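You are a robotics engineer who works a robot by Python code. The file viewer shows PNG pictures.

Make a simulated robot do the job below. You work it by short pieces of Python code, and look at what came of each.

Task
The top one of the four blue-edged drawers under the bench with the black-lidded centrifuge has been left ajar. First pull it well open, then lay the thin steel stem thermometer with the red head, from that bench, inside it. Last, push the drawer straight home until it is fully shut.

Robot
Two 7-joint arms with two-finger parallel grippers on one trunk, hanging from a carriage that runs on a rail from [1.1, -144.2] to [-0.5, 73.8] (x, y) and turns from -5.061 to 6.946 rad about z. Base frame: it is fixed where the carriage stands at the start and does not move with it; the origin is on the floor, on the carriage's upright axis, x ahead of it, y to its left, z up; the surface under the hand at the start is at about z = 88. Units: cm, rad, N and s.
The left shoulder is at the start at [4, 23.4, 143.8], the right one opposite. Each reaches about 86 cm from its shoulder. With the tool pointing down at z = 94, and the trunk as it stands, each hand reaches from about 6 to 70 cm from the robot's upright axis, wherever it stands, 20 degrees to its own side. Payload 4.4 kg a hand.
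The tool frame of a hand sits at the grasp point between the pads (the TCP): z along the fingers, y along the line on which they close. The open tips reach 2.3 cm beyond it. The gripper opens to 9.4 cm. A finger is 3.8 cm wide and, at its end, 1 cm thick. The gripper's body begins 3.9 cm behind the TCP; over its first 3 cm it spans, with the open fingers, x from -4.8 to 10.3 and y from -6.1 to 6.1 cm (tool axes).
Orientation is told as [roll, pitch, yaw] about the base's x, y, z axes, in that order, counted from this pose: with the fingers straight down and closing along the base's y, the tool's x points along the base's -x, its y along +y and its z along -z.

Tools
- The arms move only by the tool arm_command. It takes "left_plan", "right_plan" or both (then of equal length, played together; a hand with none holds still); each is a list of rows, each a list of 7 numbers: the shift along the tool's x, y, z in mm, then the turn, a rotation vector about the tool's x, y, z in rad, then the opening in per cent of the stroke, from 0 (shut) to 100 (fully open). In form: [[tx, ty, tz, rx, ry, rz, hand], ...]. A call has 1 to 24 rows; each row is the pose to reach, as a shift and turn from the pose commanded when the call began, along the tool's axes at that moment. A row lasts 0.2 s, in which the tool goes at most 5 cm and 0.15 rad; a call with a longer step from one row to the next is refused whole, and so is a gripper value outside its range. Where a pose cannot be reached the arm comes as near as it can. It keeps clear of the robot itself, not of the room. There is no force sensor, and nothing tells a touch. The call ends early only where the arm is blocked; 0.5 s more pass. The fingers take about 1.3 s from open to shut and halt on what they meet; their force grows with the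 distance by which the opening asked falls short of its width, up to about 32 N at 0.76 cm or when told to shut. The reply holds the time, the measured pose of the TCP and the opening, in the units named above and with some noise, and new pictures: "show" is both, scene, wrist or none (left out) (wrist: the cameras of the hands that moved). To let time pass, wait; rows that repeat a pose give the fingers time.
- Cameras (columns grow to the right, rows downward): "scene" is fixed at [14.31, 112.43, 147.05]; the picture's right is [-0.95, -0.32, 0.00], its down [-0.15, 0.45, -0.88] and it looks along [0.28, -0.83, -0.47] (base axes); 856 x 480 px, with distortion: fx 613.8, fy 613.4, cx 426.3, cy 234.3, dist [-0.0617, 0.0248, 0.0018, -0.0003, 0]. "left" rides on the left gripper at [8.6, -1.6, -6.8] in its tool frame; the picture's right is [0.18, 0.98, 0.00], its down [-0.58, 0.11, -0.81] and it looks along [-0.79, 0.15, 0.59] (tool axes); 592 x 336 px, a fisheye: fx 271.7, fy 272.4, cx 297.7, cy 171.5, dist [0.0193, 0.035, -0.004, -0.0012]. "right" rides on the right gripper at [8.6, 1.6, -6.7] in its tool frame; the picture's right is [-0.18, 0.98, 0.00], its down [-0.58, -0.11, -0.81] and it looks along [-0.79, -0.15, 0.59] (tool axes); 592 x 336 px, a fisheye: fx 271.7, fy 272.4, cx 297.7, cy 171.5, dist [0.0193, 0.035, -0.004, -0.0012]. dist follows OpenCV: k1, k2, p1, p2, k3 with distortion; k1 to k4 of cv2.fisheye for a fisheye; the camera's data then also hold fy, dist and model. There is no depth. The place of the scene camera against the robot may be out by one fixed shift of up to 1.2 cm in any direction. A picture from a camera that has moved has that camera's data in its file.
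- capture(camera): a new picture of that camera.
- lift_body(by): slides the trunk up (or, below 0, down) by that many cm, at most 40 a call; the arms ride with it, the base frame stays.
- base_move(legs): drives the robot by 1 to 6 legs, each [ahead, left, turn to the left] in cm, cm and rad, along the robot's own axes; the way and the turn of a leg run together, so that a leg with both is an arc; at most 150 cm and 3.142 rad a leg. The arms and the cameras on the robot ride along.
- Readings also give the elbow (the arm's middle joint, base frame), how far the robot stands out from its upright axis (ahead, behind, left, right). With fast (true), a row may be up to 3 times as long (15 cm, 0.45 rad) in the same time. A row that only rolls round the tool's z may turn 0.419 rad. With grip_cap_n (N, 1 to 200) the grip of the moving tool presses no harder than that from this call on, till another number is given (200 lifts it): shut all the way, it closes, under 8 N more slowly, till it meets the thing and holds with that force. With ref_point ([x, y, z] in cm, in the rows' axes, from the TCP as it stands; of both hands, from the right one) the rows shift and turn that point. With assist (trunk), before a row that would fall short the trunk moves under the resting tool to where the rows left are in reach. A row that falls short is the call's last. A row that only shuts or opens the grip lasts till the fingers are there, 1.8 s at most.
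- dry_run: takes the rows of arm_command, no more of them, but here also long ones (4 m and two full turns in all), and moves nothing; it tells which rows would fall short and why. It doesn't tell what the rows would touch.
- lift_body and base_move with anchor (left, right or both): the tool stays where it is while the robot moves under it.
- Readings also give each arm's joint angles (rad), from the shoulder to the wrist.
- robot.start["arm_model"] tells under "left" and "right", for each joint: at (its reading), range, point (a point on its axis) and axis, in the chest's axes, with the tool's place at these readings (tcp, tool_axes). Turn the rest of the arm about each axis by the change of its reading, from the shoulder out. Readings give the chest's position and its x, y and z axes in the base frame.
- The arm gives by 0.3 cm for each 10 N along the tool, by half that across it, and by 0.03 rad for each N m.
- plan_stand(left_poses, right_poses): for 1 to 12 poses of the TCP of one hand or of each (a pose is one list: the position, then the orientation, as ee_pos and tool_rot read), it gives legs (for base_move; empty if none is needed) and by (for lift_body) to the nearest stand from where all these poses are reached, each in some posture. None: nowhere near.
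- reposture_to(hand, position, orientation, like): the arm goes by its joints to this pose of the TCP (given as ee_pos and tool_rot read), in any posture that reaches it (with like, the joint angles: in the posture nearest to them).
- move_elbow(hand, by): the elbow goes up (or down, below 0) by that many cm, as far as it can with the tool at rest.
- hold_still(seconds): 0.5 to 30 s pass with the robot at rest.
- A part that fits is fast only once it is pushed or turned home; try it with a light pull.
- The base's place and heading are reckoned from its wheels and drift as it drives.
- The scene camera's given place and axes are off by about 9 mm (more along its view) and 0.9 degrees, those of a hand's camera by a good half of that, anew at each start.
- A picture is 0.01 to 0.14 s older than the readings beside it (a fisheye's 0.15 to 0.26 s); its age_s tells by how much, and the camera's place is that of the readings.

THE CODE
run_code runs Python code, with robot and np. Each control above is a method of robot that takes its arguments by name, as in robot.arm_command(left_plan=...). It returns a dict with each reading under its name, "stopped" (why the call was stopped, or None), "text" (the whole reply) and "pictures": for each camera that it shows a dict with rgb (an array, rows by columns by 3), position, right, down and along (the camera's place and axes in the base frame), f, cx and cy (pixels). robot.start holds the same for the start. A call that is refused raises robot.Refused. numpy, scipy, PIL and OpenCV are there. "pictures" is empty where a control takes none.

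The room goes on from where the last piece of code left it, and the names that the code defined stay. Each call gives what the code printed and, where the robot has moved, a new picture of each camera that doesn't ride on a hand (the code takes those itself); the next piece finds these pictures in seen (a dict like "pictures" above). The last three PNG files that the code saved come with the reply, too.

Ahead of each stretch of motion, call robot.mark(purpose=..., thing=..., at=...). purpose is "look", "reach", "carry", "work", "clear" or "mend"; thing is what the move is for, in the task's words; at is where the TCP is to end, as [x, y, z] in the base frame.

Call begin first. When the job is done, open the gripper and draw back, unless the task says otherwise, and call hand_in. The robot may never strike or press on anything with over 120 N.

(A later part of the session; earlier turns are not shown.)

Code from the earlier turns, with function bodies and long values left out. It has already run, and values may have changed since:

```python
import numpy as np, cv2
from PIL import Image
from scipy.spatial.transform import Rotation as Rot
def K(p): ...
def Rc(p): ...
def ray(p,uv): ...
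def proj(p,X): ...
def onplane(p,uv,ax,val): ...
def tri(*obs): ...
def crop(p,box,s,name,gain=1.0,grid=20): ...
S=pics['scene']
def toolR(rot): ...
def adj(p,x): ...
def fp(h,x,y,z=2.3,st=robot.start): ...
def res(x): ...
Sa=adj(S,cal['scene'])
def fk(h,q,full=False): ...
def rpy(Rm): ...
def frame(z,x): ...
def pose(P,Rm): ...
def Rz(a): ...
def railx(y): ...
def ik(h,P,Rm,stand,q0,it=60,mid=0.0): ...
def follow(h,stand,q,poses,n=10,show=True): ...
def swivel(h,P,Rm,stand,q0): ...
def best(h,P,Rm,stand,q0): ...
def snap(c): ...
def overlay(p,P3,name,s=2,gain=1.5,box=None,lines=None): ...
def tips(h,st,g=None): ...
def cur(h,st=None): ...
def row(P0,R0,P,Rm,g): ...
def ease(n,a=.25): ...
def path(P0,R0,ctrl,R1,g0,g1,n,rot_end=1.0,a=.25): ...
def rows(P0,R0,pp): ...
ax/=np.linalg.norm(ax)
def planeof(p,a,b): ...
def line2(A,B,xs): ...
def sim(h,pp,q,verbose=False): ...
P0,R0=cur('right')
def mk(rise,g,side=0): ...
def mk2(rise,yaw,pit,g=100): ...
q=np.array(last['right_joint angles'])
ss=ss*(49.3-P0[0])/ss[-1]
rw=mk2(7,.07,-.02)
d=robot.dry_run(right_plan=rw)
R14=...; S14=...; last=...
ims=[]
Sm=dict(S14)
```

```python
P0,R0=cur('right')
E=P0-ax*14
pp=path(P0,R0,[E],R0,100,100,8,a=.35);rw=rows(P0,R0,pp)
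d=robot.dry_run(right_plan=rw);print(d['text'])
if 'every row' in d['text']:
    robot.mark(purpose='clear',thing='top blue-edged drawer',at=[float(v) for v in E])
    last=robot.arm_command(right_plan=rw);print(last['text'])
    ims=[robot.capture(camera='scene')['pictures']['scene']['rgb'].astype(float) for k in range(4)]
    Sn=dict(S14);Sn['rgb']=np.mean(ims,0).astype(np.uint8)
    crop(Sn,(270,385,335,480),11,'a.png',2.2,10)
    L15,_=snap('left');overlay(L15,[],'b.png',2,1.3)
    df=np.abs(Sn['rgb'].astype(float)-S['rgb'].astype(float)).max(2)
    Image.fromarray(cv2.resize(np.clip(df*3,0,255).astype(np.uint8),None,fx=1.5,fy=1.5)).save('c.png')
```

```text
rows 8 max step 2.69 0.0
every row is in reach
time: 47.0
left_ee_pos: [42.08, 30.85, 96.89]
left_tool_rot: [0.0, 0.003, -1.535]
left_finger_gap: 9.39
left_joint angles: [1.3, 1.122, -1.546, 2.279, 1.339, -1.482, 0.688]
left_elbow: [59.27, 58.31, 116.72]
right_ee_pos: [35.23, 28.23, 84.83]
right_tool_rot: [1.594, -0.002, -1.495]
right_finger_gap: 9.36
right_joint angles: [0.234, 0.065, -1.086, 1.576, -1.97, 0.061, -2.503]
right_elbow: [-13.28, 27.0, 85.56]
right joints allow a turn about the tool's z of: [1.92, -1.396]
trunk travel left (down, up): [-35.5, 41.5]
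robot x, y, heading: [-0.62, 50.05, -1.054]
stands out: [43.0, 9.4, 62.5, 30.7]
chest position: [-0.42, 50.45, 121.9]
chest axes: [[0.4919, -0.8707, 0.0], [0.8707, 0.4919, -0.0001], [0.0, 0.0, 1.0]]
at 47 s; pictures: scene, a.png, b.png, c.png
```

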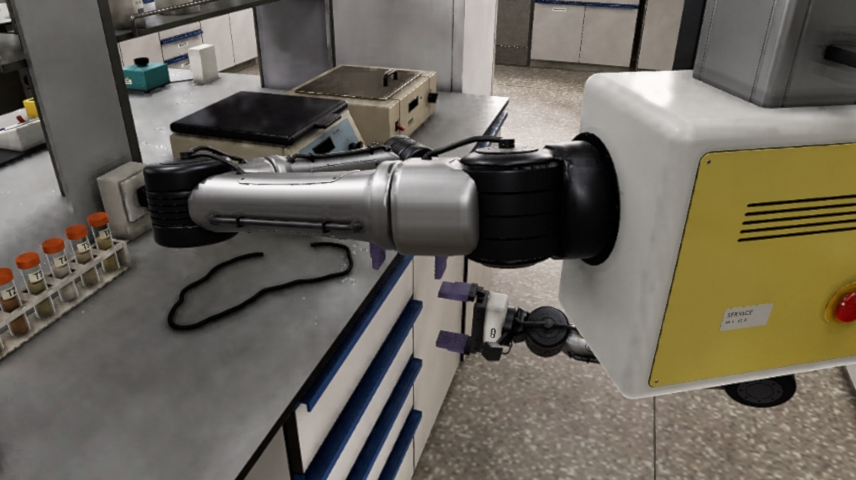

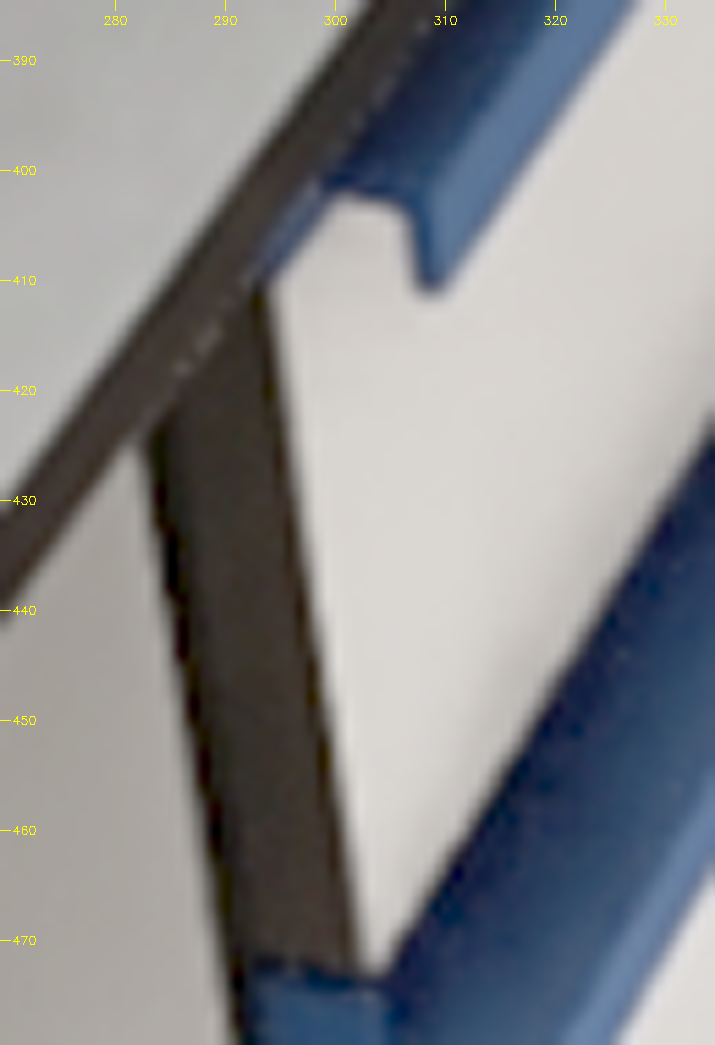

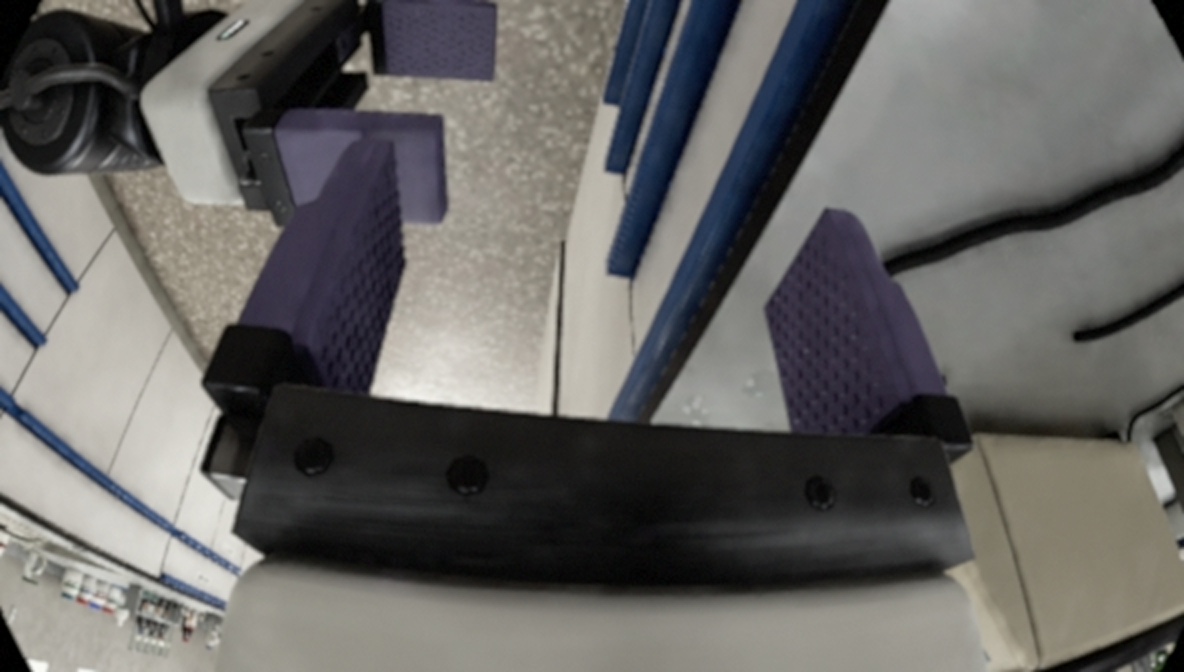

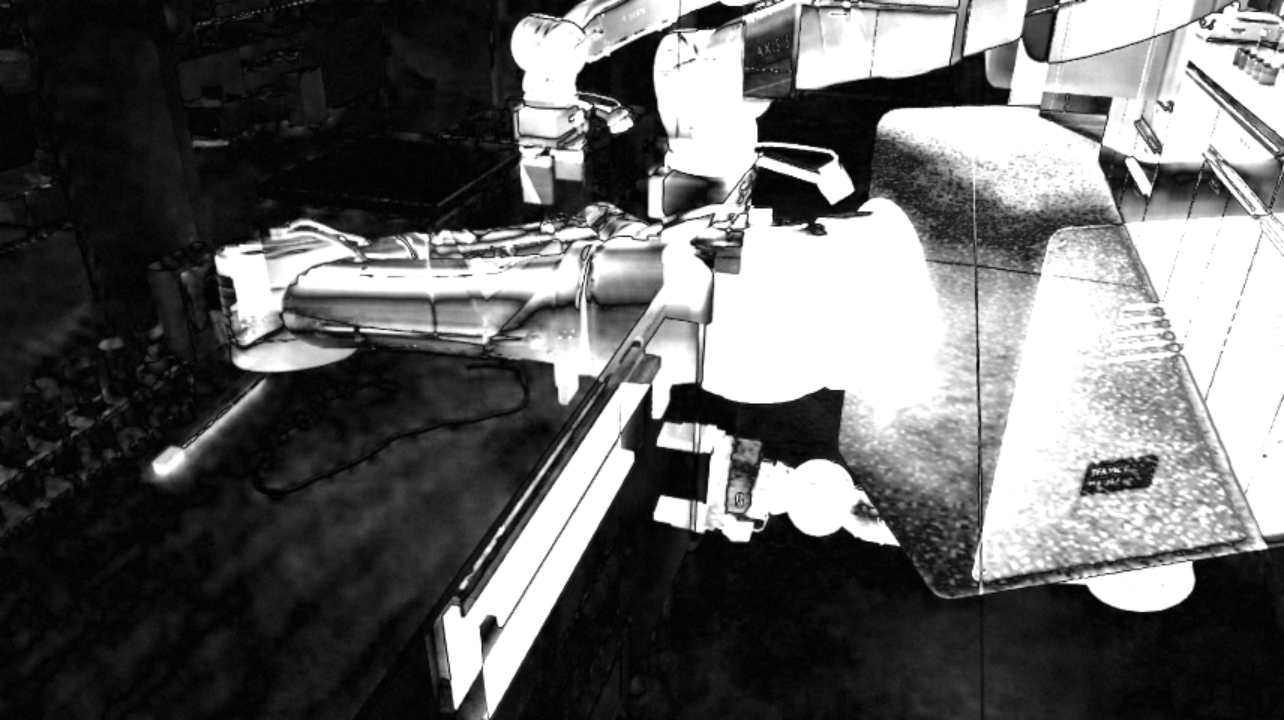

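Request:
hand_in()

```text
Handed in.
```

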